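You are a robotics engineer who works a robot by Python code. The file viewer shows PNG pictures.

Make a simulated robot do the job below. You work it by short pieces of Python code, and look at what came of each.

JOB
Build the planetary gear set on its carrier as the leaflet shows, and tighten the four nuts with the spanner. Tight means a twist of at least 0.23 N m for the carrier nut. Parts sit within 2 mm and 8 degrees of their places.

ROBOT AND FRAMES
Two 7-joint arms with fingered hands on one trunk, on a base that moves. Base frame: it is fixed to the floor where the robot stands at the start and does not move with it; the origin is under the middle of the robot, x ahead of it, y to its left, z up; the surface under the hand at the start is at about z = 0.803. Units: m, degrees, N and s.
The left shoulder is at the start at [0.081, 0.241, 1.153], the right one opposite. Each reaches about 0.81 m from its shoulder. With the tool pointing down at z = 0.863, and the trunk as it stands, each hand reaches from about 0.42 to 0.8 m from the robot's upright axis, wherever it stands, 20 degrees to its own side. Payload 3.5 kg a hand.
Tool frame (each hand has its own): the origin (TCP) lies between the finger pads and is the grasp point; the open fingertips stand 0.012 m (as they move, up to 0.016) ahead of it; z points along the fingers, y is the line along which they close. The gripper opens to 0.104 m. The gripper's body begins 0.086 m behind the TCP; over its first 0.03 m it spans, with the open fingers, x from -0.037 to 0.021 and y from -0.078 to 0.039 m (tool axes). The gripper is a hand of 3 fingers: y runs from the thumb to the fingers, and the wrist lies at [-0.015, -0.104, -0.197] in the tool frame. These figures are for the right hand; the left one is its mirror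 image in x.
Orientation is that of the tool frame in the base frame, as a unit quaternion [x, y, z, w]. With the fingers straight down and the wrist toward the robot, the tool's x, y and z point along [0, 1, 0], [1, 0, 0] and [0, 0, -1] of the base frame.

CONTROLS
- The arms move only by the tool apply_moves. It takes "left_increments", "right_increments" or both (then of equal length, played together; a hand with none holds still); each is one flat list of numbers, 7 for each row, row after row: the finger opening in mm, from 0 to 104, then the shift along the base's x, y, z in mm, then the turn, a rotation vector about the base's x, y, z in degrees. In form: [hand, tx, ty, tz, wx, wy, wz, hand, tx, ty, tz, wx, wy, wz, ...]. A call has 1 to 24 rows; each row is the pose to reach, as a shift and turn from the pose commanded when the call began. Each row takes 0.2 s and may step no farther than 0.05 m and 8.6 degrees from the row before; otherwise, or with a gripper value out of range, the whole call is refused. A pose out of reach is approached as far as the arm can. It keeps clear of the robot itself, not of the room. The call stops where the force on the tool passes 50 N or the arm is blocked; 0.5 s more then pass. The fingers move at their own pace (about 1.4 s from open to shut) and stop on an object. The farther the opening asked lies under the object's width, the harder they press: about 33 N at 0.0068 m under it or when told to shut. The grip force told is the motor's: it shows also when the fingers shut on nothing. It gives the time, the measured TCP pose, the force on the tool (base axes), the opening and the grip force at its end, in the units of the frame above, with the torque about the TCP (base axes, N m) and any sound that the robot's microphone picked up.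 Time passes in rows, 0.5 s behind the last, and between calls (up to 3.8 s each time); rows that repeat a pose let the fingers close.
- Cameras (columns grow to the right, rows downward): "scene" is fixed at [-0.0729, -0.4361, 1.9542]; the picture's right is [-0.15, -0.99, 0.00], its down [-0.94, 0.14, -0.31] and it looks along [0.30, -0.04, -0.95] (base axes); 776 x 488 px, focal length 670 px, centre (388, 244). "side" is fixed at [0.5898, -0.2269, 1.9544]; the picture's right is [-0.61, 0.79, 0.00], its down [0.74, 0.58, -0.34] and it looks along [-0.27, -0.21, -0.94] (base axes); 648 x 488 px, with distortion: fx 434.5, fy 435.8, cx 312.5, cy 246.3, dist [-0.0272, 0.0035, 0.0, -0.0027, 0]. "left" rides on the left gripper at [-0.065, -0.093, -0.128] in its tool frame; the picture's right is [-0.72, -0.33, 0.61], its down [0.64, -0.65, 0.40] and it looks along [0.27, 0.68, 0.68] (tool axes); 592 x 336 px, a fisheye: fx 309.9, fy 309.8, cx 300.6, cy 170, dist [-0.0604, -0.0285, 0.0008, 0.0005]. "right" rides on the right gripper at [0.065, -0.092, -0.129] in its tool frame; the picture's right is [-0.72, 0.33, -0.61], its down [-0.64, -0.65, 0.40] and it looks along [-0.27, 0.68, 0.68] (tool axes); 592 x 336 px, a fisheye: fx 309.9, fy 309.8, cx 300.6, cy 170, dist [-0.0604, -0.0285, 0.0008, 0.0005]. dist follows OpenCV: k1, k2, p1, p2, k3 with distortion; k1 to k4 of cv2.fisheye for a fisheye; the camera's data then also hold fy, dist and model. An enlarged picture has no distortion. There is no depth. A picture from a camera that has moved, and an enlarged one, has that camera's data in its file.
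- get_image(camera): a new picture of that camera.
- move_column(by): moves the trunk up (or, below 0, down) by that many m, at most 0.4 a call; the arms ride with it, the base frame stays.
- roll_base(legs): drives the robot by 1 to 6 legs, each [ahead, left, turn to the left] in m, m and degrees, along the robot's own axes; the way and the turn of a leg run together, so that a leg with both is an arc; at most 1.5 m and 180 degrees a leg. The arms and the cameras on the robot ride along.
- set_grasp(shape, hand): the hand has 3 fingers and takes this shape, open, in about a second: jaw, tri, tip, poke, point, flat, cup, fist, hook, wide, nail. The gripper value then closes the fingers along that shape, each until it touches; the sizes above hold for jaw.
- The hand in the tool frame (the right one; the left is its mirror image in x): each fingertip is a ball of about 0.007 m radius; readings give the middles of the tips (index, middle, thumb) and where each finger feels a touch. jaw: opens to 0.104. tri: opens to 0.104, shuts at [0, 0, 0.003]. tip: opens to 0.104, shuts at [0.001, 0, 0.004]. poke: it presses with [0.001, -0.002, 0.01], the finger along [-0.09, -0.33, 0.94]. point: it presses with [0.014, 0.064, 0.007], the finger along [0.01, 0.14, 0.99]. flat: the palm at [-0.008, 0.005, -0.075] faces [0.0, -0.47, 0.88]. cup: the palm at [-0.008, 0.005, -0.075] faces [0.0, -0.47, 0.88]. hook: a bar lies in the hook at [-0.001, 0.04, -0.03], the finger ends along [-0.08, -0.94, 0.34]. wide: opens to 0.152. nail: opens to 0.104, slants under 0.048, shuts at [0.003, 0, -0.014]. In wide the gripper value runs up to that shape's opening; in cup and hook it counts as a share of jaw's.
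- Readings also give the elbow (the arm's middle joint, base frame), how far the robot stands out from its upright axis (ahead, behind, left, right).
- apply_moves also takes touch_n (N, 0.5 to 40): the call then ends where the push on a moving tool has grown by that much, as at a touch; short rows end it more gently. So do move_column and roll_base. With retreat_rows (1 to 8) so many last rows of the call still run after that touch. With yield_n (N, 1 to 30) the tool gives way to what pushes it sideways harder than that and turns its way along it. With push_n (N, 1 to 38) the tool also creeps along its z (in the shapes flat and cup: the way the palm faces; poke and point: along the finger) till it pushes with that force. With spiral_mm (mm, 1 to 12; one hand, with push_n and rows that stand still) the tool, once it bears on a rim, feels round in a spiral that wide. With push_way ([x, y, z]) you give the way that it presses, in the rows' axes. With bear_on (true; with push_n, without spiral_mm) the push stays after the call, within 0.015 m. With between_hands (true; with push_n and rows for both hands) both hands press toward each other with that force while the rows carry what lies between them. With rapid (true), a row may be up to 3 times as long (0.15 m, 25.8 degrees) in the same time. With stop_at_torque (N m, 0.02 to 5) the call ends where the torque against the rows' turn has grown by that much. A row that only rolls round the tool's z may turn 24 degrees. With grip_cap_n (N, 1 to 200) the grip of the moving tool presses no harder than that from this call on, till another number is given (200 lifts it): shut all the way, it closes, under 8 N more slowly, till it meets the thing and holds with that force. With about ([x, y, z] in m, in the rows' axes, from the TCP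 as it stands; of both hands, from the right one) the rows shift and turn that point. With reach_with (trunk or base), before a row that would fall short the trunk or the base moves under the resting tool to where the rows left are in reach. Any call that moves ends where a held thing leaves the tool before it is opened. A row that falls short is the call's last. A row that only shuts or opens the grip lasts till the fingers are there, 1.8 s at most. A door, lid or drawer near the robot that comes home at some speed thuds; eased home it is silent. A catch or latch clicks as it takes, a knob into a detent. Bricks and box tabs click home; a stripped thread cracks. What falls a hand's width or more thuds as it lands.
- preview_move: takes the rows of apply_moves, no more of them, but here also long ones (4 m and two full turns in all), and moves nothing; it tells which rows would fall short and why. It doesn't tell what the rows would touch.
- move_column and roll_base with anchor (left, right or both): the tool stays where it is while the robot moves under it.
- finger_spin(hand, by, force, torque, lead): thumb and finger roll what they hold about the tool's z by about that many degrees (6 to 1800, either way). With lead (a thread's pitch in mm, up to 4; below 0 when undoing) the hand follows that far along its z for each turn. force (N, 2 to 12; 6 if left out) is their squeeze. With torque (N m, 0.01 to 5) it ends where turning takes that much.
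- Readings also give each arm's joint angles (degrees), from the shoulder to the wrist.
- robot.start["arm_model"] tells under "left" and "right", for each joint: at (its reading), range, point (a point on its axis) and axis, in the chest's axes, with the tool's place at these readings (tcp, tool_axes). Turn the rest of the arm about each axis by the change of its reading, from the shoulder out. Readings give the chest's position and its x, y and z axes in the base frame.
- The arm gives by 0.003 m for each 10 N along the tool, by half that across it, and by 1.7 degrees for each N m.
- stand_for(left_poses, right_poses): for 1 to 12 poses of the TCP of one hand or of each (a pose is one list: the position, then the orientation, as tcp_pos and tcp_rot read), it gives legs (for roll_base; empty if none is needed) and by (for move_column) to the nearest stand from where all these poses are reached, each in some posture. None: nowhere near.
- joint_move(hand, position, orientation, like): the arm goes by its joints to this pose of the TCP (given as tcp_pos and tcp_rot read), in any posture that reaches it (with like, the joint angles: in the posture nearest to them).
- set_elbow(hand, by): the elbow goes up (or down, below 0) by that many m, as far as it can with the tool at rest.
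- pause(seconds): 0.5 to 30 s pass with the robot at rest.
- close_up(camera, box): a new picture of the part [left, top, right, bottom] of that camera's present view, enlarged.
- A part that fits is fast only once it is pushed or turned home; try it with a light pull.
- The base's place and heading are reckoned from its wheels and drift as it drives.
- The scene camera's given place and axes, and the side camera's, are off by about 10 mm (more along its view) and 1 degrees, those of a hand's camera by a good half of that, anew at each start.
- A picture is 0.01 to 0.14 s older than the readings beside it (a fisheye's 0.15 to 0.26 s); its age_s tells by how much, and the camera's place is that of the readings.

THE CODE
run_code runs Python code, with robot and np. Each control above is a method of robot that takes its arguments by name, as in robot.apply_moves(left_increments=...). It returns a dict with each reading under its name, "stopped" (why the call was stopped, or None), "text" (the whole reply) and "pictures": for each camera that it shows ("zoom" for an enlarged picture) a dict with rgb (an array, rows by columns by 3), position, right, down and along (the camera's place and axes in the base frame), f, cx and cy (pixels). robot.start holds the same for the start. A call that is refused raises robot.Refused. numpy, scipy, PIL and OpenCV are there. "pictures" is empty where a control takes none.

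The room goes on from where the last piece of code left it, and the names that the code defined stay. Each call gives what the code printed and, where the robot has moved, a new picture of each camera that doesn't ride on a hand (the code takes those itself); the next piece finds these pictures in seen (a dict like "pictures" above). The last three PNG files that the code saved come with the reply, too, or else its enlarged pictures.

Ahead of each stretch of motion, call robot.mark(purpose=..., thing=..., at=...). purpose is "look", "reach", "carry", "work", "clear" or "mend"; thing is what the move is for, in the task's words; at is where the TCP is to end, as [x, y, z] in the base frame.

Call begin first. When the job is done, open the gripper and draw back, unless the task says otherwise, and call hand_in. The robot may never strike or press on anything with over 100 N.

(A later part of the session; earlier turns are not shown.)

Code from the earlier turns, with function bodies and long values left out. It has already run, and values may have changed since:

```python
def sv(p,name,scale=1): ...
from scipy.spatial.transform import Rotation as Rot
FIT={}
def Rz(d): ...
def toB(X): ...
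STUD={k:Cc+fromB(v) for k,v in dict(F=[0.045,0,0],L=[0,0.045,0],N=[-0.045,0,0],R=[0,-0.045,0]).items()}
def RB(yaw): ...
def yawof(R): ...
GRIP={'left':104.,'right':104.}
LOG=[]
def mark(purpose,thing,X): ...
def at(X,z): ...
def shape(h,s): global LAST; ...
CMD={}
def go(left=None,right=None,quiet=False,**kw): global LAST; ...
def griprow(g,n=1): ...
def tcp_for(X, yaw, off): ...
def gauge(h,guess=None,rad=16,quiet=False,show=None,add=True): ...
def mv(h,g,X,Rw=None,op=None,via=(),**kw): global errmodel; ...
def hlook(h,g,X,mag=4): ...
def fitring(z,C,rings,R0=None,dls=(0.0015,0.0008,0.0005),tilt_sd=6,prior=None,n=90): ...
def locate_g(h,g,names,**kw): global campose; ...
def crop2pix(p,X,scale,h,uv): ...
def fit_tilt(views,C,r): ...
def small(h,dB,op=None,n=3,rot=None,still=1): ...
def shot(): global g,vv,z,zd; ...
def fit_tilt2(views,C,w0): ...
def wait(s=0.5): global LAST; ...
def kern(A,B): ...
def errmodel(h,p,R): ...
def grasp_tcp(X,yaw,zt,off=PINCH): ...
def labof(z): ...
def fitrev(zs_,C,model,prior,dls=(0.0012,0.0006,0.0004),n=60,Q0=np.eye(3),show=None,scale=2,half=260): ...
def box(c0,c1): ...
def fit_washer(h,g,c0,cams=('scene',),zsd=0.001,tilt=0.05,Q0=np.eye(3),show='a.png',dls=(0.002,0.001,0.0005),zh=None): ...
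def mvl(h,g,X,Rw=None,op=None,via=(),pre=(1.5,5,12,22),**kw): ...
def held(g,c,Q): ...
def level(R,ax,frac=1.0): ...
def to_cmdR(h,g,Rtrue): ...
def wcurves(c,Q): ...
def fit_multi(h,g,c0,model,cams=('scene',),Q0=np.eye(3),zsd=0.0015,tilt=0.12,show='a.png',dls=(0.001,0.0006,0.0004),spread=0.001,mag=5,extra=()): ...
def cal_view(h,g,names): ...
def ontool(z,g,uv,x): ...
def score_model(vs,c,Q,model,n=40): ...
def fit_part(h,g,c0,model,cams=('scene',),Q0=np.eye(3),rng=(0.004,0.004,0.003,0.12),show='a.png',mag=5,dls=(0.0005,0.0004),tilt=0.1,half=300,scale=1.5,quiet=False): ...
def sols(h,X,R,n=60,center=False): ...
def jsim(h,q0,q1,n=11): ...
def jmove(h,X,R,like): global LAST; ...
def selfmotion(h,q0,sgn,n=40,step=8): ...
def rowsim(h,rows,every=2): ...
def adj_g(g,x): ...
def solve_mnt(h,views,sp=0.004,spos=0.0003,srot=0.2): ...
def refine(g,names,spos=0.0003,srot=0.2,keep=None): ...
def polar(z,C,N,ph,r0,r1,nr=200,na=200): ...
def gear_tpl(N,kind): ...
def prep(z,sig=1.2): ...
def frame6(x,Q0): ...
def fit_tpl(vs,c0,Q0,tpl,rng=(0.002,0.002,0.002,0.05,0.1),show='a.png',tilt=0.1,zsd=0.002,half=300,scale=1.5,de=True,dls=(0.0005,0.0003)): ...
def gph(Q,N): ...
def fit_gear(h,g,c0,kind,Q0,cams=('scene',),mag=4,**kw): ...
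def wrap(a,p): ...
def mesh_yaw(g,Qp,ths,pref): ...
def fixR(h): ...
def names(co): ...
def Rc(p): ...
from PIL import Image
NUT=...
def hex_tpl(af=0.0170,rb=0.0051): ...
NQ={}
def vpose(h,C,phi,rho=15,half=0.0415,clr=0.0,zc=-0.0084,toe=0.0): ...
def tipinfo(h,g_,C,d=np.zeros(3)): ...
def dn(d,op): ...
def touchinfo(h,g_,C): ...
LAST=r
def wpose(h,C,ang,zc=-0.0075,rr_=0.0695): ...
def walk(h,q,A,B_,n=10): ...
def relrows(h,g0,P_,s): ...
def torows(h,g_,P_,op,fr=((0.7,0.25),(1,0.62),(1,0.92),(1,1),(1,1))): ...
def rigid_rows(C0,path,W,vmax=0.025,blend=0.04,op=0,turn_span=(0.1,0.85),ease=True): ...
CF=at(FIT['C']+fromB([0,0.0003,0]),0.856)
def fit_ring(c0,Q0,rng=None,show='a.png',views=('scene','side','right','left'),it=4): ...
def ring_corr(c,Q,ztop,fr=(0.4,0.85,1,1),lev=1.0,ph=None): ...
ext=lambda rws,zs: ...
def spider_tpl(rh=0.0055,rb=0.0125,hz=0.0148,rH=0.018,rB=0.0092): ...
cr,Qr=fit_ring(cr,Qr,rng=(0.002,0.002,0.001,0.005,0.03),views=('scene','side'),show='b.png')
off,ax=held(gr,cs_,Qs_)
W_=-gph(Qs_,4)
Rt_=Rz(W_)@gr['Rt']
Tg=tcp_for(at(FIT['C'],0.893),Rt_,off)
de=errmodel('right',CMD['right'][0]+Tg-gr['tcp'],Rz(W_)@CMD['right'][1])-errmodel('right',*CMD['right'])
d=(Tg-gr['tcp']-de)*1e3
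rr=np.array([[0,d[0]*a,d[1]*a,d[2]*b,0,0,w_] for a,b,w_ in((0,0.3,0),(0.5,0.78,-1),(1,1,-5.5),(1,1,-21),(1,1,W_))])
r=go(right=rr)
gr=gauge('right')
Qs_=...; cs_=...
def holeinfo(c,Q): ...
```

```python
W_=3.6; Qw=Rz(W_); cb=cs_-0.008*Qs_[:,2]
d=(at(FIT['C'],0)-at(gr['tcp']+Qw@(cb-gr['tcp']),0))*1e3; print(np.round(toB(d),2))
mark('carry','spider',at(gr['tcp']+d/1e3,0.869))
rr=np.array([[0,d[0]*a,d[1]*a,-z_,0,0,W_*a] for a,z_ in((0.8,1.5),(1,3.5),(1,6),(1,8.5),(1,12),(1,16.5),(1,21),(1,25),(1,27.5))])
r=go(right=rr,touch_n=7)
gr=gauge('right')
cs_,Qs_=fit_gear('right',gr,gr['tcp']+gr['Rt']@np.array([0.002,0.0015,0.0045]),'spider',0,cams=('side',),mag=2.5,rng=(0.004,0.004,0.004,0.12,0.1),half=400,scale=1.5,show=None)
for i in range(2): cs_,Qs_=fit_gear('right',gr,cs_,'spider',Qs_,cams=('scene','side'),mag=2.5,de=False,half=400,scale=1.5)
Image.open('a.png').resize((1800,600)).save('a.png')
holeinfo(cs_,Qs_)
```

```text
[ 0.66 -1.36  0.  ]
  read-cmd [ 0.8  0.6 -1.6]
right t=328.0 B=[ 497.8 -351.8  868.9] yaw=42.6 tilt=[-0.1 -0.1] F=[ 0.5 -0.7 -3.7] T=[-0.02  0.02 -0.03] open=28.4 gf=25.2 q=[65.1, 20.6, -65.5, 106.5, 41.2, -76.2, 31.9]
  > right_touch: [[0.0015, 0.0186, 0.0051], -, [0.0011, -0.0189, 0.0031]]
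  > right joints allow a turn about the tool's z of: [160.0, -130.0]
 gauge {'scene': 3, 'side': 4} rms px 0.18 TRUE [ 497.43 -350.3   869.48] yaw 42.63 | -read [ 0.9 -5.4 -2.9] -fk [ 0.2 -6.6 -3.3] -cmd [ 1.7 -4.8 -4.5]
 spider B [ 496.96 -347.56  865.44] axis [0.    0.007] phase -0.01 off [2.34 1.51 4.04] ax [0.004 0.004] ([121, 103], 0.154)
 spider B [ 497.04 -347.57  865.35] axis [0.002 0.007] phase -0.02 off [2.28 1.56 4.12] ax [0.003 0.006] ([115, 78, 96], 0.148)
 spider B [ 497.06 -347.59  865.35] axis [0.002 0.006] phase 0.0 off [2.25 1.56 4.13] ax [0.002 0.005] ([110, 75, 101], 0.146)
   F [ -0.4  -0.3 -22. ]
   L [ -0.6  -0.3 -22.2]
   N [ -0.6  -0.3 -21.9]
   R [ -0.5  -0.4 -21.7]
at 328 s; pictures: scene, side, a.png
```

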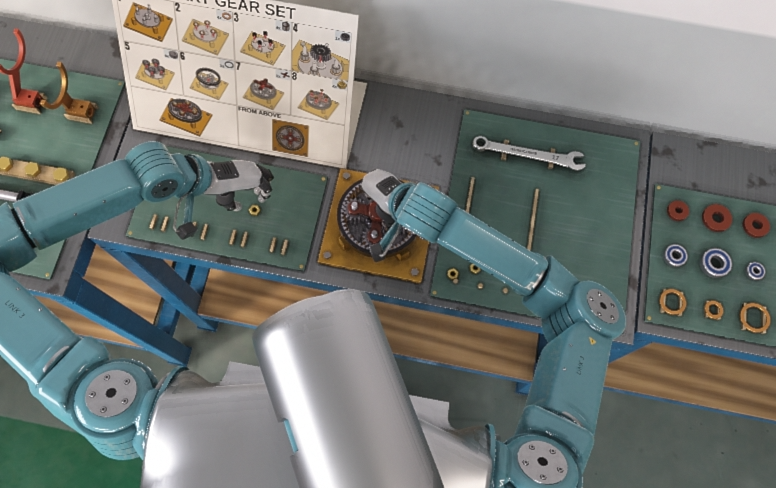

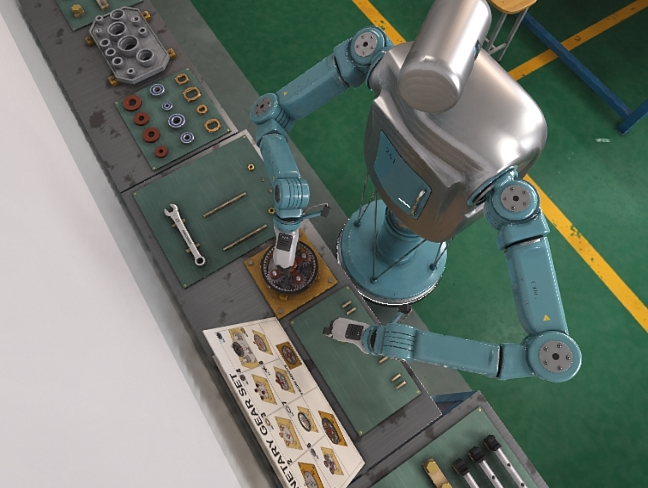

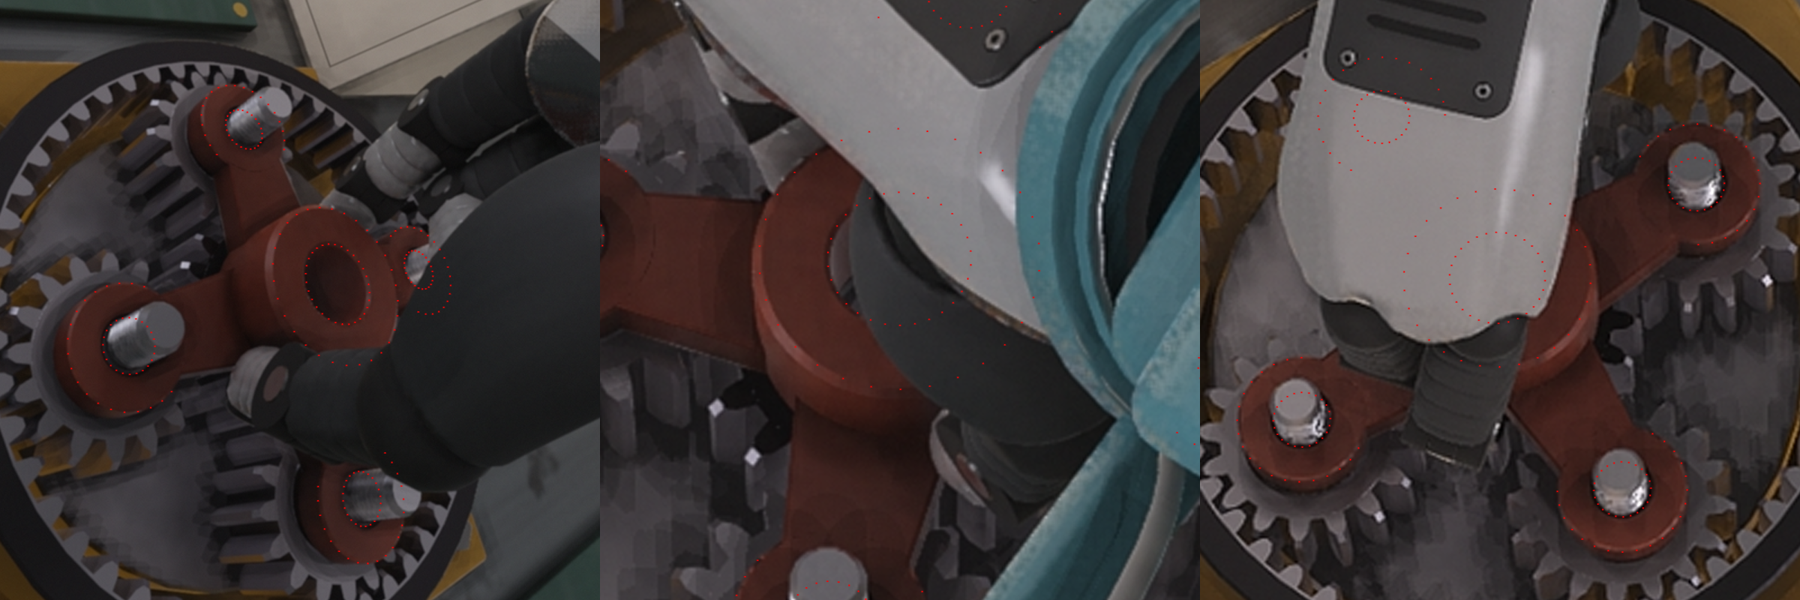

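```python
YN={'n1':gph(NQ['n1'],6)-60,'n2':gph(NQ['n2'],6)+60,'n3':gph(NQ['n3'],6)%60+60,'n4':gph(NQ['n4'],6)+60}; print(YN)
Xp=at(NUT['n2'],0.835)
mark('clear','spider',Xp)
GRIP['right']=46.
rr=mv('right',gr,Xp,YN['n2'],46,via=[(at(gr['tcp'],0.908),None,46,0.012),(at(Xp,0.905),YN['n2'],46,0.05)],vmax=0.04)
rr=np.vstack([griprow(46,2),[[46,0,0,2,0,0,0]],rr]); rowsim('right',rr,5)
r=go(right=rr)
mark('reach','nut',at(NUT['n1'],0.8))
shape('left','nail'); shape('right','nail')
g=gauge('left'); gr=gauge('right')
cs_,Qs_=fit_gear(None,None,at(FIT['C'],0.865),'spider',0,cams=('scene','side'),de=False,half=400,scale=1)
cr,Qr=fit_ring(cr,Qr,views=('scene','side'),show=None); print('err',np.round(toB(cr-CF)*1e3,2))
for r_i in LOG:
    if r_i.get('left_shape')=='nail' and 'left_touch' in r_i: print(round(r_i['clock'],1),round(r_i['left_opening']*1e3,1),r_i['left_finger_force'],np.round(np.array(r_i['left_fingertips'])*1e3,1).tolist()[::2],r_i['left_touch'])
```

```text
{'n1': np.float64(-49.838616866233494), 'n2': np.float64(44.87587074385912), 'n3': np.float64(89.8197096111176), 'n4': np.float64(66.458425663064)}
   [ 65  21 -65 107  42 -76  32] [ 0.34 -0.68  1.  ] 0.0
   [ 66  31 -60 117  49 -80  30] [ 0.33 -0.73  1.02] 0.0
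   [ 50  58 -55 127  55 -62  18] [ 0.22 -0.84  1.03] 0.0
   [ 49  57 -56 126  53 -60  17] [ 0.22 -0.84  1.02] 0.0
  read-cmd [-1.7  2.  -1.9]
right t=331.8 B=[ 445.4 -532.3  834.1] yaw=44.5 tilt=[0.1 0.1] F=[-0.8  0.  -1. ] T=[-0.   -0.02 -0.01] open=45.0 gf=0.1 q=[49.1, 57.0, -56.3, 125.8, 52.1, -59.9, 18.5]
  > right joints allow a turn about the tool's z of: [70.0, -200.0]
left t=332.7 B=[ 472.4 -116.2  861.6] yaw=-49.7 tilt=[-0.4 -0.1] F=[-0.9  0.2  0.7] T=[ 0.01  0.   -0.03] open=98.1 gf=0.0 q=[84.0, 69.4, -89.6, 114.8, 82.8, -42.2, -6.3]
[[-0.0005, 0.0577, 0.0024], [0.0096, -0.0027, -0.0435], [0.0001, -0.0582, 0.0024]]
right t=333.6 B=[ 445.6 -532.3  834.4] yaw=44.4 tilt=[0.1 0.1] F=[-0.2  0.9 -0.8] T=[0.03 0.03 0.  ] open=91.7 gf=0.1 q=[49.1, 57.0, -56.3, 125.8, 52.2, -59.9, 18.5]
[[-0.0003, 0.0591, 0.0014], [-0.0084, -0.0038, -0.0477], [-0.0003, -0.0591, 0.0015]]
 gauge {'scene': 4, 'side': 4} rms px 0.13 TRUE [ 473.12 -115.7   861.78] yaw -49.76 | -read [ 2.3 -4.2 -3.4] -fk [ 1.5 -4.7 -3.2] -cmd [ 2.1 -3.4 -3.5]
 gauge {'scene': 4, 'side': 4} rms px 0.17 TRUE [ 445.53 -531.8   835.07] yaw 44.59 | -read [ 1.  -5.6 -3. ] -fk [ 0.8 -6.8 -3. ] -cmd [-0.6 -3.6 -4.7]
 spider B [ 497.18 -347.64  865.02] axis [0.004 0.002] phase -0.19 ([135, 156], 0.133)
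 ring ('scene', 'side') [ 496.65 -347.75  856.67] axis [-0.0002 -0.0002] phase -0.08 ([468, 450], 0.08)
err [-0.95 -0.74  0.67]
76.1 40.2 0.1 [[-0.9, 27.2, -13.8], [-1.2, -28.4, -15.2]] [[-0.0048, 0.0231, -0.006], None, None]
78.3 24.7 2.8 [[-2.6, 18.9, -13.7], [-1.4, -21.0, -14.8]] [[-0.0004, 0.0141, -0.0114], None, [-0.0008, -0.0159, -0.011]]
80.3 24.8 2.8 [[-2.6, 18.9, -13.7], [-1.4, -21.0, -14.8]] [[0.0008, 0.014, -0.0091], None, [-0.0005, -0.0156, -0.0097]]
83.3 23.9 3.1 [[-2.3, 17.6, -14.5], [-1.4, -21.0, -14.8]] [[0.0001, 0.0134, -0.0089], None, [-0.0007, -0.0159, -0.0097]]
84.7 23.9 3.0 [[-2.3, 17.6, -14.5], [-1.4, -21.0, -14.8]] [[0.0002, 0.014, -0.0088], None, [-0.0007, -0.0163, -0.0089]]
85.6 23.9 2.6 [[-2.3, 17.6, -14.5], [-1.4, -21.0, -14.8]] [[0.0003, 0.014, -0.0091], None, [-0.0006, -0.0162, -0.0084]]
87.4 23.9 2.9 [[-2.3, 17.6, -14.5], [-1.4, -21.0, -14.8]] [[0.0003, 0.0136, -0.0091], None, [-0.0014, -0.0162, -0.009]]
95.2 24.1 2.8 [[-1.7, 18.4, -13.6], [-1.6, -20.7, -15.1]] [[-0.0012, 0.0136, -0.0095], None, [-0.0014, -0.0163, -0.0099]]
97.4 23.2 3.1 [[-2.1, 18.0, -13.1], [-1.6, -20.7, -15.1]] [[0.0002, 0.0128, -0.0091], None, [-0.0006, -0.0161, -0.0095]]
100.6 23.1 3.5 [[-2.1, 18.0, -13.1], [-1.6, -20.7, -15.1]] [[-0.0001, 0.0133, -0.0089], None, [-0.001, -0.0168, -0.0083]]
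102.1 23.1 3.7 [[-2.1, 18.0, -13.1], [-1.6, -20.7, -15.1]] [[-0.0001, 0.0132, -0.0084], None, [-0.0014, -0.0154, -0.0086]]
103.8 23.2 2.7 [[-2.1, 18.0, -13.1], [-2.3, -21.8, -14.7]] [[-0.0001, 0.0125, -0.0095], None, [-0.001, -0.0159, -0.0087]]
111.5 25.0 3.5 [[-2.0, 18.3, -13.9], [-2.3, -22.5, -15.1]] [[-0.0018, 0.0125, -0.0109], None, [-0.0019, -0.0161, -0.0109]]
113.5 24.7 3.2 [[-2.0, 18.3, -13.9], [-2.3, -22.5, -15.1]] [[-0.0007, 0.0132, -0.01], None, [-0.0027, -0.0158, -0.01]]
116.3 22.8 3.4 [[-2.7, 17.3, -13.1], [-2.3, -22.5, -15.1]] [[-0.0021, 0.0123, -0.0081], None, [0.0006, -0.0159, -0.0082]]
117.8 22.8 2.9 [[-2.7, 17.3, -13.1], [-2.3, -22.5, -15.1]] [[-0.002, 0.0137, -0.0085], None, [0.0007, -0.0162, -0.0081]]
119.7 22.8 3.0 [[-2.7, 17.3, -13.1], [-2.3, -22.5, -15.1]] [[-0.0019, 0.0128, -0.0093], None, [-0.0002, -0.0167, -0.0078]]
at 339 s; pictures: scene, side, a.png
```

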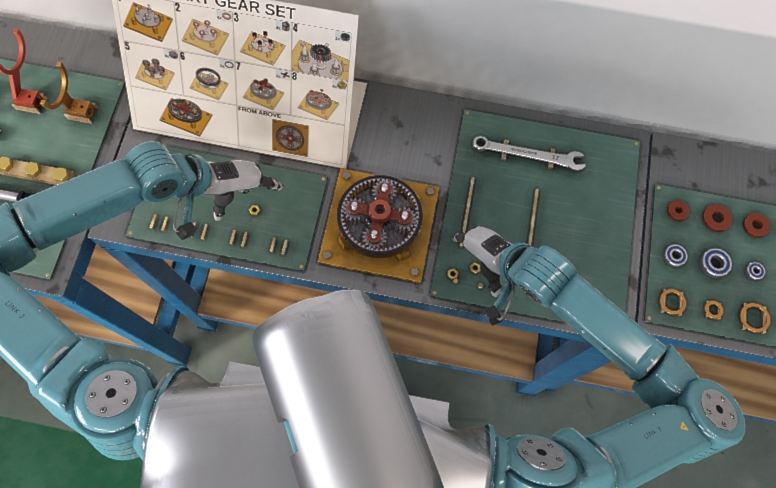

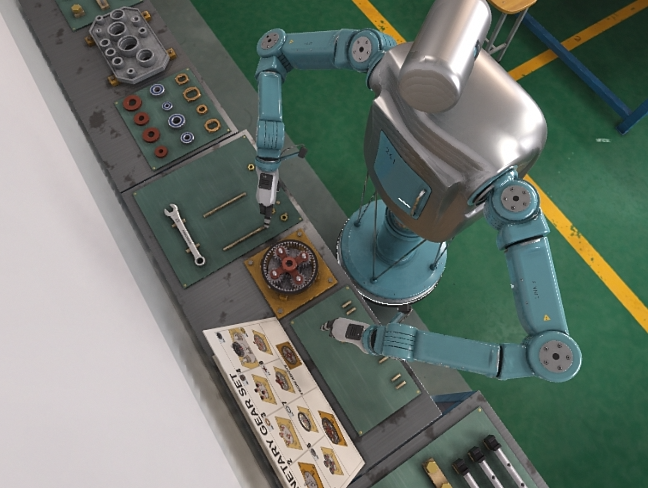

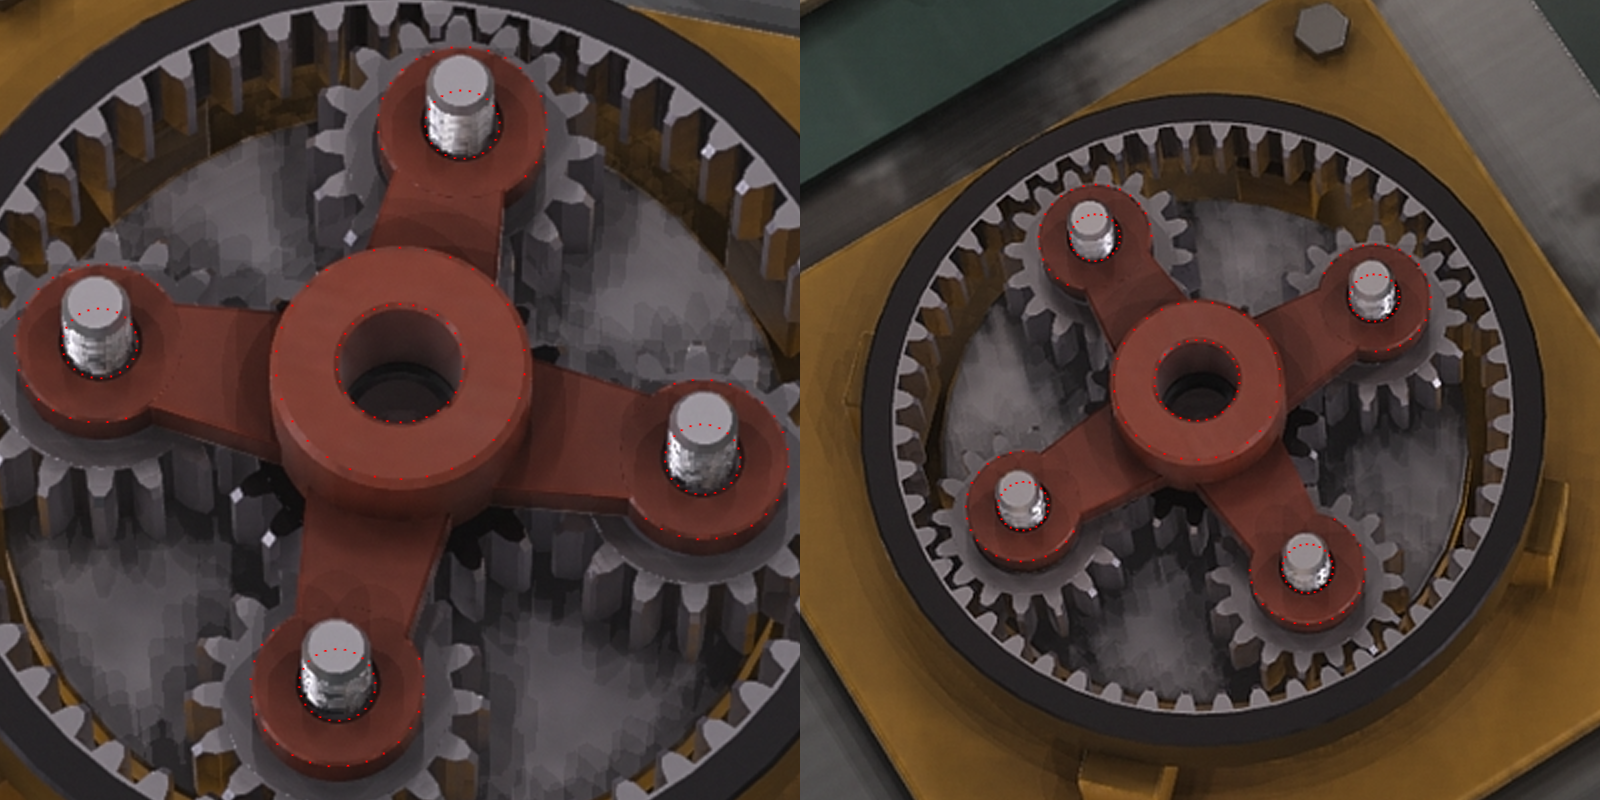

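```python
NP={'left':np.array([-0.0015,-0.0012,0]),'right':np.array([0.0015,-0.0012,0])}
X1=grasp_tcp(NUT['n1'],YN['n1'],0.802,NP['left'])
mark('reach','nut',X1)
d=(X1-g['tcp'])*1e3; print(np.round(toB(d),1))
w=np.degrees(Rot.from_matrix(RB(YN['n1'])@g['Rt'].T).as_rotvec())
rl=np.array([[27,d[0]*a,d[1]*a,d[2]*b,*(w*a)] for a,b in((0.3,0.06),(0.7,0.2),(1,0.38),(1,0.57),(1,0.75),(1,0.9),(1,0.98),(1,1),(1,1))])
r=go(left=rl)
g=gauge('left')
def fit_nut(h,g_,c0,Q0,cams=('scene',),rng=(0.0015,0.0015,0.001,0.02,0.1),show='a.png',**kw):
    c,Q=fit_gear(h,g_,c0,'nut',Q0,cams=cams,mag=6,rng=rng,half=260,scale=1.5,show=show,**kw); return c,Q
cn,Qn=fit_nut('left',g,NUT['n1'],NQ['n1'],tilt=0.01)
print(np.round(np.array(r['left_fingertips'])*1e3,1).tolist())
```

```text
[  5.1  -1.2 -59.8]
  read-cmd [ 0.1 -0.3 -0.7]
left t=342.2 B=[ 477.7 -118.5  801.2] yaw=-49.6 tilt=[0.3 0. ] F=[ 0.5 -0.6  0.1] T=[-0.01 -0.    0.01] open=27.4 gf=0.0 q=[77.1, 65.1, -91.8, 108.8, 77.4, -35.6, -6.8]
  > left joints allow a turn about the tool's z of: [170.0, -160.0]
 gauge {'scene': 4, 'side': 4} rms px 0.12 TRUE [ 478.33 -118.45  801.22] yaw -49.76 | -read [ 2.1 -4.6 -3.6] -fk [ 2.1 -5.  -2.8] -cmd [ 2.2 -4.9 -4.2]
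 nut B [ 476.41 -116.85  811.15] axis [-0.02  -0.022] phase 11.19 off [-0.42 -2.5  -9.92] ax [-0.028 -0.   ] ([66, 84], 0.045)
[[-1.8, 20.3, -13.3], [9.1, -4.1, -47.7], [-2.0, -20.9, -15.1]]
at 345 s; pictures: scene, side, a.png
```

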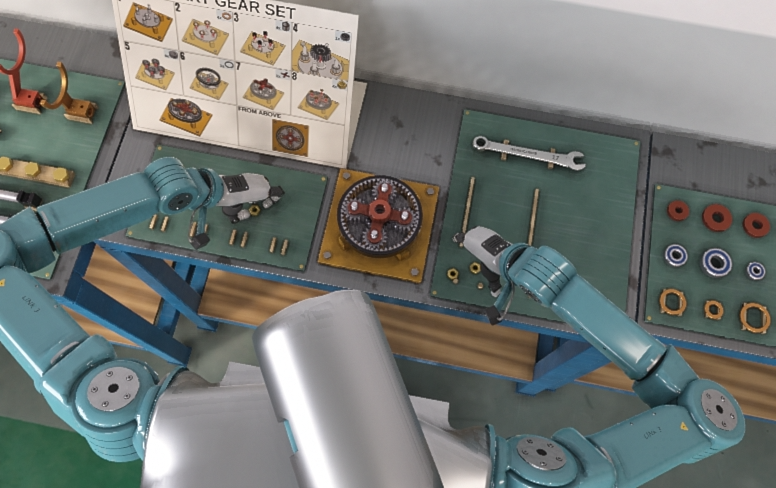

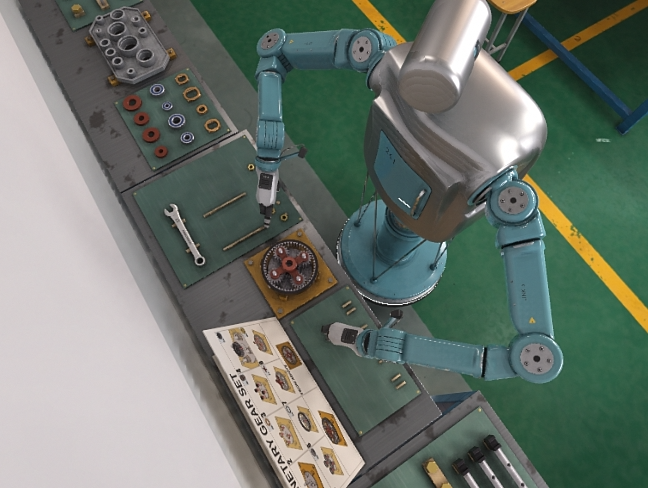

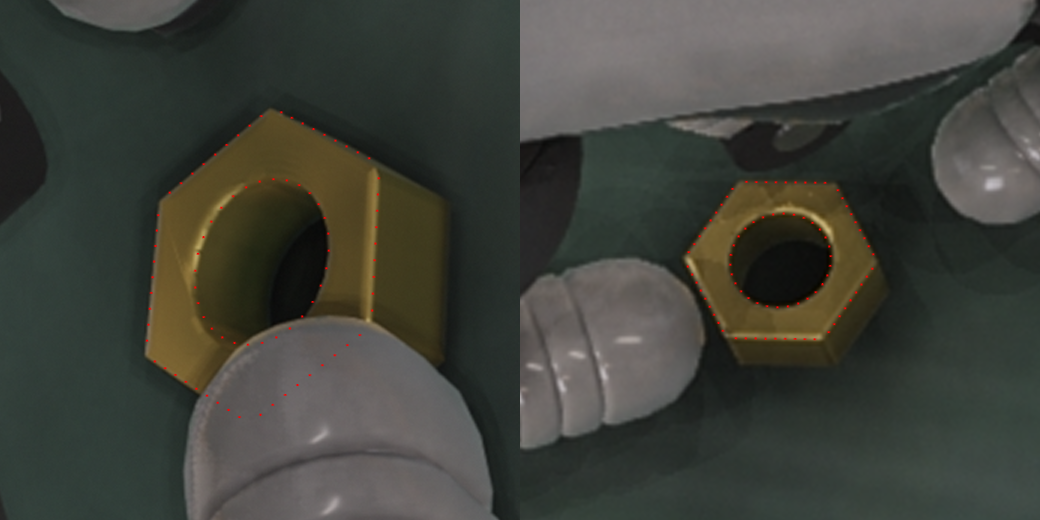

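```python
def nut_pick(h,g_,cn,Qn,lift=(2,6,12)):
    o_=held(g_,cn,Qn)[0]; t=np.array(LAST[h+'_fingertips']); m=(t[0]+t[2])/2; m=(m+NP[h])/2
    d=g_['Rt']@np.array([o_[0]-m[0],o_[1]-m[1],0])*1e3; dz=(0.7978-g_['tcp'][2])*1e3
    print('trim',np.round(toB(d),1),round(dz,1))
    go(**{h:[[27,d[0]*0.8,d[1]*0.8,dz*0.5,0,0,0],[27,d[0],d[1],dz,0,0,0],[27,d[0],d[1],dz,0,0,0]]},push_n=3)
    r=go(**{h:griprow(0,4)},push_n=3,grip_cap_n=5); fixR(h)
    print(np.round(np.array(r[h+'_fingertips'])*1e3,1).tolist())
    return r
r=nut_pick('left',g,cn,Qn)
mark('carry','nut',g['tcp']+[0,0,0.012])
r=go(left=[[0,0,0,z_,0,0,0] for z_ in(3,8,14,16)])
g=gauge('left')
cn,Qn=fit_nut('left',g,g['tcp']+g['Rt']@np.array([-0.0015,-0.0012,-0.0155]),Qn,rng=(0.003,0.003,0.003,0.25,0.2),tilt=0.3,zsd=0.005)
```

```text
trim [-0.2  2.2  0. ] -3.4
  (resync)
  read-cmd [ 0.7  0.  -2.6]
left t=348.2 B=[ 478.2 -116.   795.8] yaw=-49.6 tilt=[ 0.1 -0.1] F=[ 0.4 -1.4  2.3] T=[-0.03 -0.01  0.01] open=27.3 gf=0.1 q=[76.4, 64.9, -91.9, 108.0, 77.6, -34.7, -7.6]
  > left_touch: [[-0.0065, 0.017, -0.0068], -, -]
  > left joints allow a turn about the tool's z of: [170.0, -160.0]
  (resync)
  read-cmd [-0.3  0.3  0.3]
left t=350.5 B=[ 478.  -116.2  795.8] yaw=-49.6 tilt=[ 0.1 -0.1] F=[ 1.  -0.3  3. ] T=[-0.06 -0.01  0.01] open=13.3 gf=4.8 q=[76.4, 64.9, -91.9, 108.0, 77.6, -34.6, -7.6]
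  > left_touch: [[-0.003, 0.0108, -0.0097], -, [-0.0011, -0.0094, -0.0141]]
  > left joints allow a turn about the tool's z of: [170.0, -160.0]
[[-2.9, 11.8, -14.1], [9.1, -2.5, -55.0], [-3.2, -15.3, -15.0]]
  read-cmd [-0.6 -0.3 -2.1]
left t=351.9 B=[ 477.7 -116.9  809.5] yaw=-49.6 tilt=[ 0.2 -0. ] F=[-0.2 -0.2 -0.3] T=[ 0.02 -0.   -0.02] open=12.7 gf=5.2 q=[77.7, 65.9, -91.0, 109.7, 78.2, -36.7, -7.0]
  > left_touch: [[-0.0024, 0.0081, -0.0128], -, [-0.0039, -0.0091, -0.0154]]
  > left joints allow a turn about the tool's z of: [170.0, -160.0]
 gauge {'scene': 4, 'side': 4} rms px 0.18 TRUE [ 477.69 -117.01  809.61] yaw -49.68 | -read [ 1.5 -4.7 -3.5] -fk [ 1.4 -5.2 -3.5] -cmd [ 0.9 -5.  -5.6]
 nut B [ 476.14 -118.42  825.49] axis [ 0.001 -0.077] phase 13.93 off [ -2.08   0.04 -15.88] ax [-0.048  0.058] ([60, 68], 0.092)
at 355 s; pictures: scene, side, a.png
```

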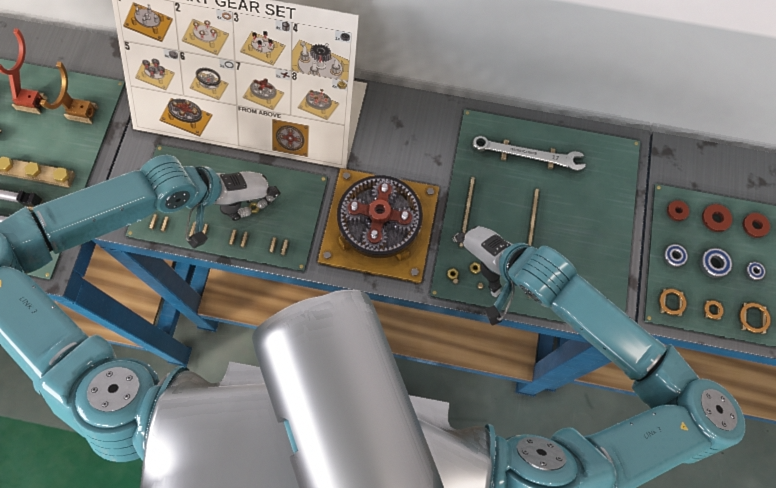

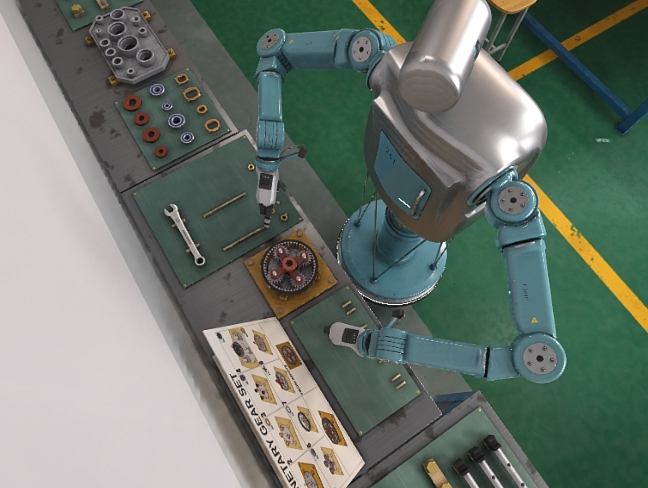

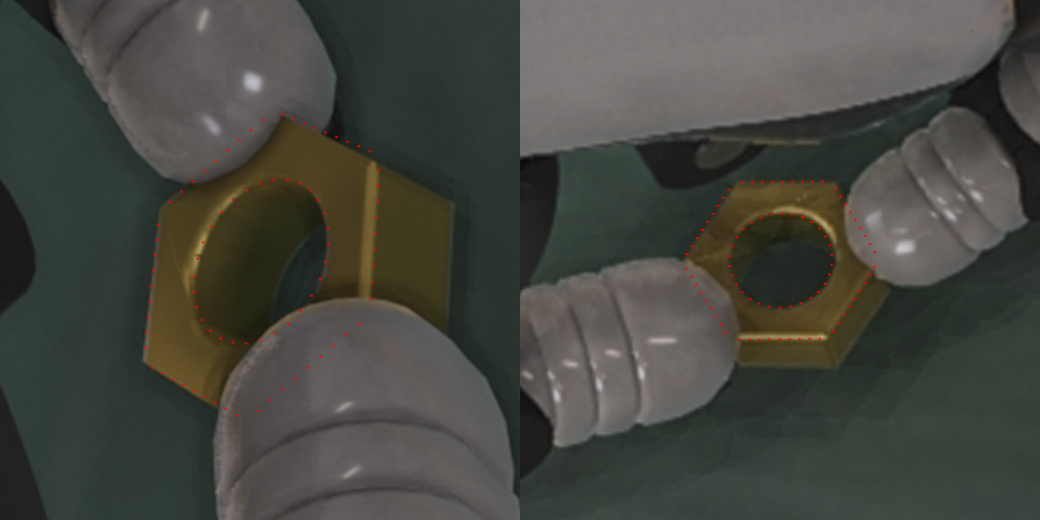

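```python
def nut_carry(h,g_,cn,Qn,k,yaw,zhigh=0.886,vmax=0.032):
    off,ax=held(g_,cn,Qn); Rt_=RB(yaw); ob=off-0.0084*ax
    Tg=tcp_for(STUD[k]+[0,0,0.0035],Rt_,ob); Rcm=to_cmdR(h,g_,Rt_); mark('carry','nut',Tg); p0_=g_['tcp']
    rows=mv(h,g_,Tg,Rcm,0,via=[(at(p0_*0.85+Tg*0.15,zhigh),None,0,0.06),(at(Tg,zhigh),Rcm,0,0.012)],vmax=vmax)
    rows=np.vstack([rows,rows[-1:]]); 
    if h=='right': rowsim(h,rows,6)
    r=go(**{h:rows}); g2=gauge(h); Q0=g2['Rt']@g_['Rt'].T@Qn
    c,Q=fit_nut(h,g2,g2['tcp']+g2['Rt']@off,Q0,rng=(0.002,0.002,0.002,0.15,0.15),tilt=0.3,zsd=0.005)
    print('bottom err',np.round(toB(c-0.0084*Q[:,2]-STUD[k])*1e3,2)); return g2,c,Q
g,cn,Qn=nut_carry('left',g,cn,Qn,'L',-35)
```

```text
read-cmd [ 0.   0.2 -2.1]
left t=358.0 B=[ 499.7 -300.7  875.1] yaw=-35.3 tilt=[-0.3 -0. ] F=[ 1.1 -0.4 -0.3] T=[ 0.02  0.05 -0.01] open=12.7 gf=5.3 q=[83.2, 36.6, -85.9, 113.9, 49.3, -62.6, 47.3]
  > left_touch: [[-0.0021, 0.0077, -0.0129], -, [-0.0024, -0.0088, -0.0151]]
  > left joints allow a turn about the tool's z of: [190.0, -140.0]
 gauge {'scene': 4, 'side': 4} rms px 0.22 TRUE [ 499.18 -300.8   875.51] yaw -35.22 | -read [ 0.3 -4.5 -3.1] -fk [ 0.2 -4.6 -3.5] -cmd [ 0.3 -4.2 -5.2]
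 nut B [ 498.65 -302.24  891.07] axis [ 0.053 -0.071] phase 25.47 off [ -1.53   0.44 -15.56] ax [-0.031  0.087] ([59, 58], 0.088)
bottom err [0.55 0.74 3.45]
at 361 s; pictures: scene, side, a.png
```

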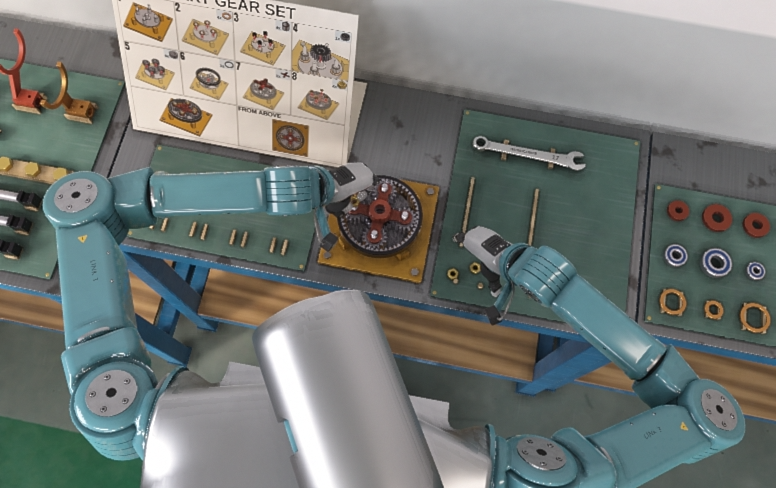

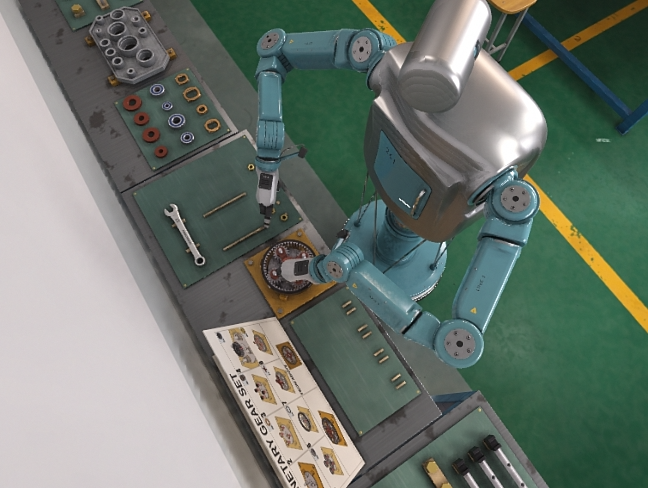

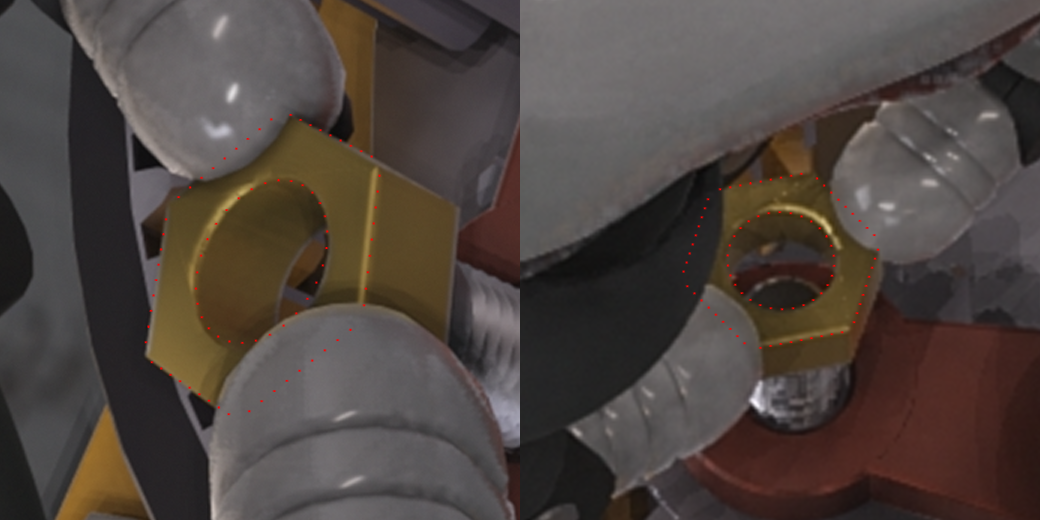

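```python
def nut_set(h,g_,cn,Qn,k,frac=0.8,push=2.5):
    off,ax=held(g_,cn,Qn); Rt_=level(g_['Rt'],np.array([ax[0]*0.5,ax[1],ax[2]]),frac); ob=off-0.0084*ax
    Tg=tcp_for(STUD[k]+[0,0,0.0008],Rt_,ob); d=(Tg-g_['tcp'])*1e3; w=np.degrees(Rot.from_matrix(Rt_@g_['Rt'].T).as_rotvec())
    print('trim',np.round(toB(d),2),np.round(w,1)); mark('carry','nut',Tg)
    go(**{h:[[0,d[0]*0.7,d[1]*0.7,d[2]*0.3,*(w*0.7)],[0,d[0],d[1],d[2]*0.7,*w],[0,*d,*w]]},quiet=True)
    r=go(**{h:griprow(0,4)},push_n=push,push_way=[0,0,-1]); fixR(h)
    g2=gauge(h)
    c,Q=fit_nut(h,g2,STUD[k]+[0,0,0.007],Rt_@g_['Rt'].T@Qn,rng=(0.002,0.002,0.003,0.15,0.15),tilt=0.3,zsd=0.005)
    print('bottom err',np.round(toB(c-0.0084*Q[:,2]-STUD[k])*1e3,2)); return g2,c,Q
g,cn,Qn=nut_set('left',g,cn,Qn,'L')
```

```text
trim [-0.19 -1.07 -2.62] [-3.5 -1.7  0. ]
  (resync)
  read-cmd [-0.7 -0.7 -5.8]
left t=363.9 B=[ 498.7 -302.7  868.8] yaw=-34.8 tilt=[-2.5 -2.9] F=[ 0.3  0.  -0.2] T=[-0.02 -0.02  0.01] open=12.4 gf=4.9 q=[81.5, 38.2, -87.0, 115.9, 43.3, -59.4, 50.6]
  > left_touch: [[-0.0017, 0.007, -0.0134], -, [-0.0034, -0.0102, -0.0139]]
  > left joints allow a turn about the tool's z of: [200.0, -130.0]
 gauge {'scene': 4, 'side': 4} rms px 0.14 TRUE [ 499.47 -302.23  869.43] yaw -34.83 | -read [ 1.4 -3.9 -2.9] -fk [ 0.1 -5.  -3.9] -cmd [ 0.8 -4.4 -3.4]
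 nut B [ 497.53 -302.93  885.16] axis [-0.034 -0.037] phase 27.08 off [ -1.78  -0.12 -15.76] ax [-0.057  0.061] ([64, 61], 0.093)
bottom err [ 0.16 -0.23 -2.49]
at 367 s; pictures: scene, side, a.png
```

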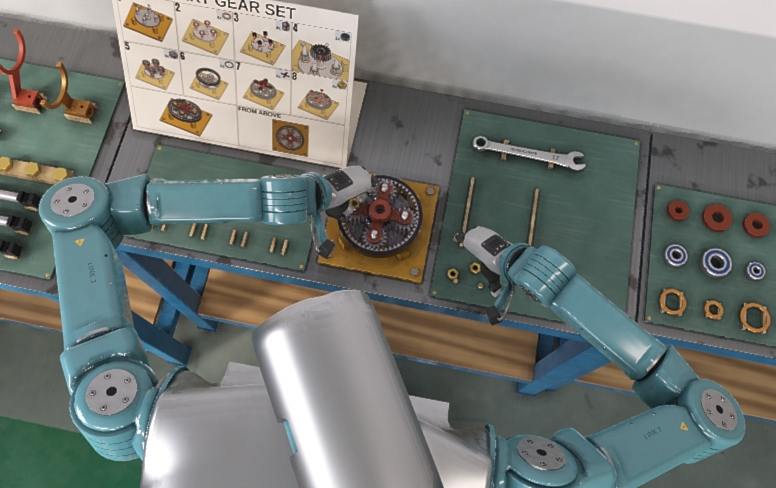

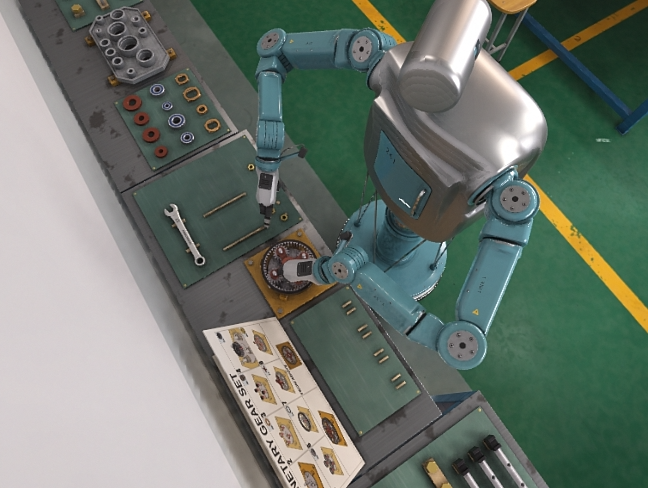

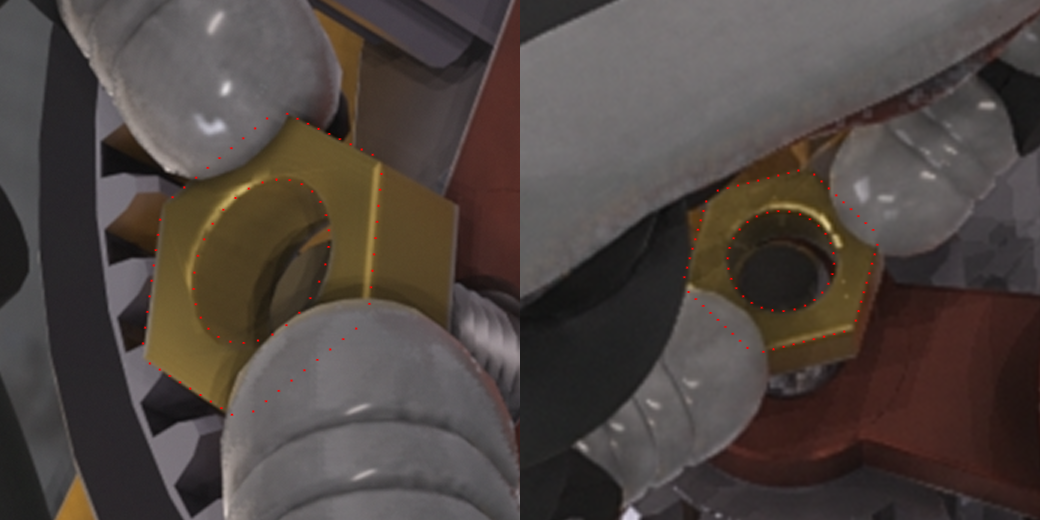

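```python
r=go(left=griprow(0,5),push_n=2.5,push_way=[0,0,-1]); fixR('left'); print(r.get('left_mean force'))
g=gauge('left')
cn,Qn=fit_nut('left',g,cn-[0,0,0.001],Qn,rng=(0.001,0.001,0.004,0.1,0.15),tilt=0.3,zsd=0.005)
print('bottom err',np.round(toB(cn-0.0084*Qn[:,2]-STUD['L'])*1e3,2))
```

```text
(resync)
  read-cmd [-0.7 -0.1 -6.5]
left t=370.3 B=[ 498.7 -302.2  862.8] yaw=-34.8 tilt=[-2.5 -3.1] F=[-0.2 -0.2  0.5] T=[0.01 0.   0.01] open=12.3 gf=5.3 q=[80.8, 38.1, -87.2, 115.6, 42.6, -58.9, 50.6]
  > left_touch: [[-0.0022, 0.0066, -0.0125], -, [-0.0037, -0.0108, -0.014]]
  > left joints allow a turn about the tool's z of: [200.0, -130.0]
[0.13, 0.27, -0.13]
 gauge {'scene': 4, 'side': 4} rms px 0.2 TRUE [ 499.58 -302.24  864.19] yaw -34.89 | -read [ 1.6 -4.4 -2.1] -fk [ 0.9 -4.4 -3.9] -cmd [ 1.3 -4.4 -3. ]
 nut B [ 497.87 -303.    880.26] axis [ 0.007 -0.016] phase 26.67 off [ -1.71   0.15 -16.09] ax [-0.016  0.084] ([64, 61], 0.08)
bottom err [ 0.16 -0.49 -7.4 ]
at 374 s; pictures: scene, side, a.png
```

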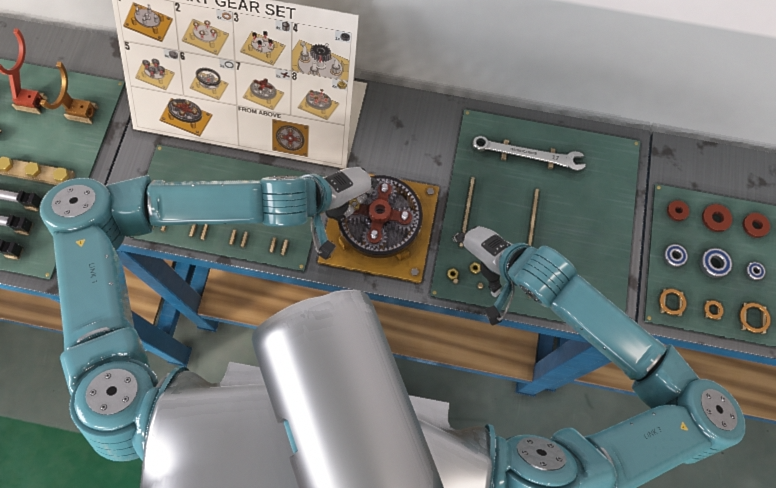

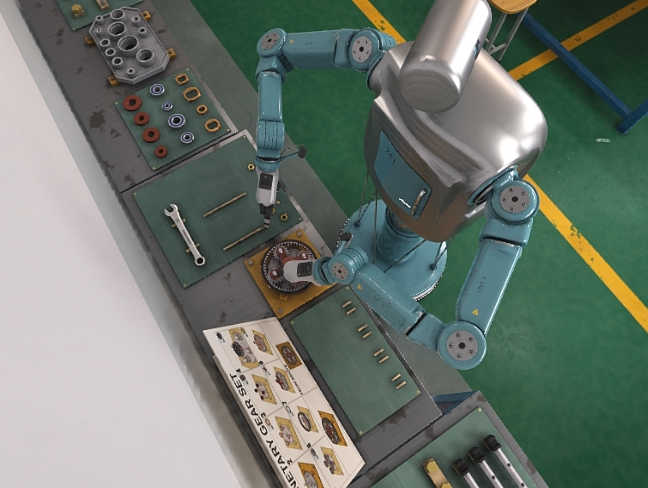

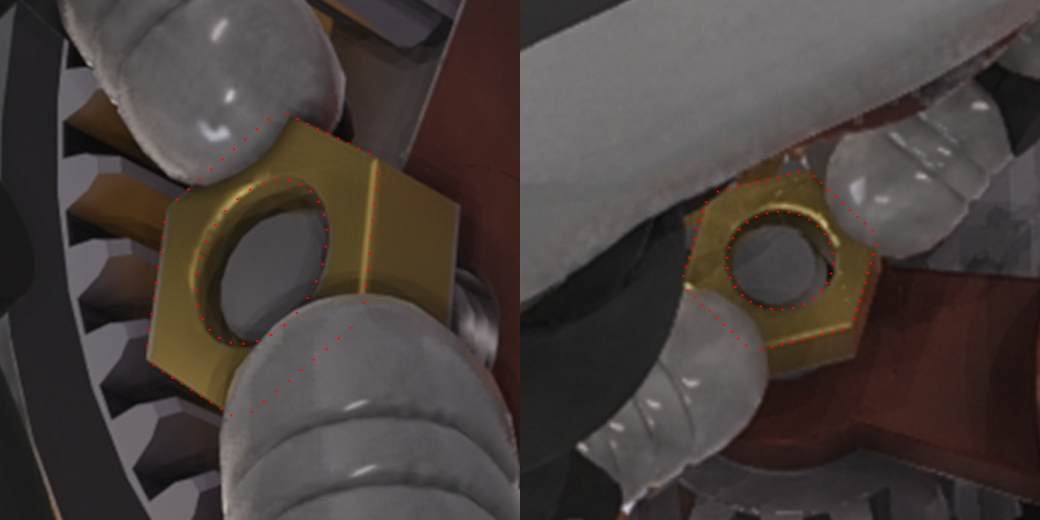

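```python
r=go(left=[[0,0,0,-1.5,0,0,0]]+[[0,0,0,-2,0,0,0]]*3,push_n=2.0,push_way=[0,0,-1]); fixR('left'); print(r.get('left_mean force'))
g=gauge('left')
cn,Qn=fit_nut('left',g,cn-[0,0,0.003],Qn,rng=(0.001,0.001,0.004,0.1,0.15),tilt=0.3,zsd=0.005)
print('bottom err',np.round(toB(cn-0.0084*Qn[:,2]-STUD['L'])*1e3,2))
print(r['text'][:700])
```

```text
(resync)
  read-cmd [-0.9 -0.2 -2. ]
left t=376.7 B=[ 498.1 -302.4  859.7] yaw=-34.8 tilt=[-2.6 -3.2] F=[-2.   2.1  3.6] T=[-0.06 -0.03 -0.05] open=12.2 gf=4.9 q=[80.2, 38.1, -87.4, 115.4, 41.8, -58.6, 50.7]
  > left_touch: [[-0.0036, 0.0085, -0.0138], -, [-0.0025, -0.0092, -0.0151]]
  > left joints allow a turn about the tool's z of: [190.0, -130.0]
[-0.57, 1.85, 1.85]
 gauge {'scene': 4, 'side': 4} rms px 0.18 TRUE [ 499.24 -301.84  860.36] yaw -34.84 | -read [ 1.8 -3.8 -2.8] -fk [ 1.2 -4.8 -3.2] -cmd [ 1.5 -4.3 -3. ]
 nut B [ 497.77 -302.37  877.31] axis [ 0.002 -0.025] phase 27.48 off [ -1.38   0.3  -16.97] ax [-0.026  0.086] ([60, 66], 0.095)
bottom err [  0.1    0.22 -10.34]
clock: 376.7
left_tcp_pos: [0.3672, -0.4488, 0.8632]
left_tcp_rot: [0.952, 0.304, 0.008, 0.035]
left_wrist_force: [-1.2, 2.7, 3.6]
left_mean force: [-0.57, 1.85, 1.85]
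left_ft_torque: [-0.07, -0.01, -0.05]
left_opening: 0.0122
left_finger_force: 4.9
left_shape: nail
left_fingertips: [[-0.0022, 0.0133, -0.0146], [0.0092, -0.0028, -0.0569], [-0.0028, -0.0142, -0.0148]]
left_touch: [[-0.0036, 0.0085, -0.0138], -, [-0.0025, -0.0092, -0.0151]]
left_joint angles: [80.2, 38.1, -87.4, 115.4, 41.8, -58.6, 50.7]
left_elbow: [0.3109, -0.0643, 1.0711]
right_tcp_pos: [0.24, -0.6453, 0.8383]
right_tcp_rot: [0.538, 0.843, 0.001, -0.001]
right_wrist_force: [0.1, -0.2, 0.3]
right_mean force: [0.13, -0.37, 0.
at 380 s; pictures: scene, side, a.png
```

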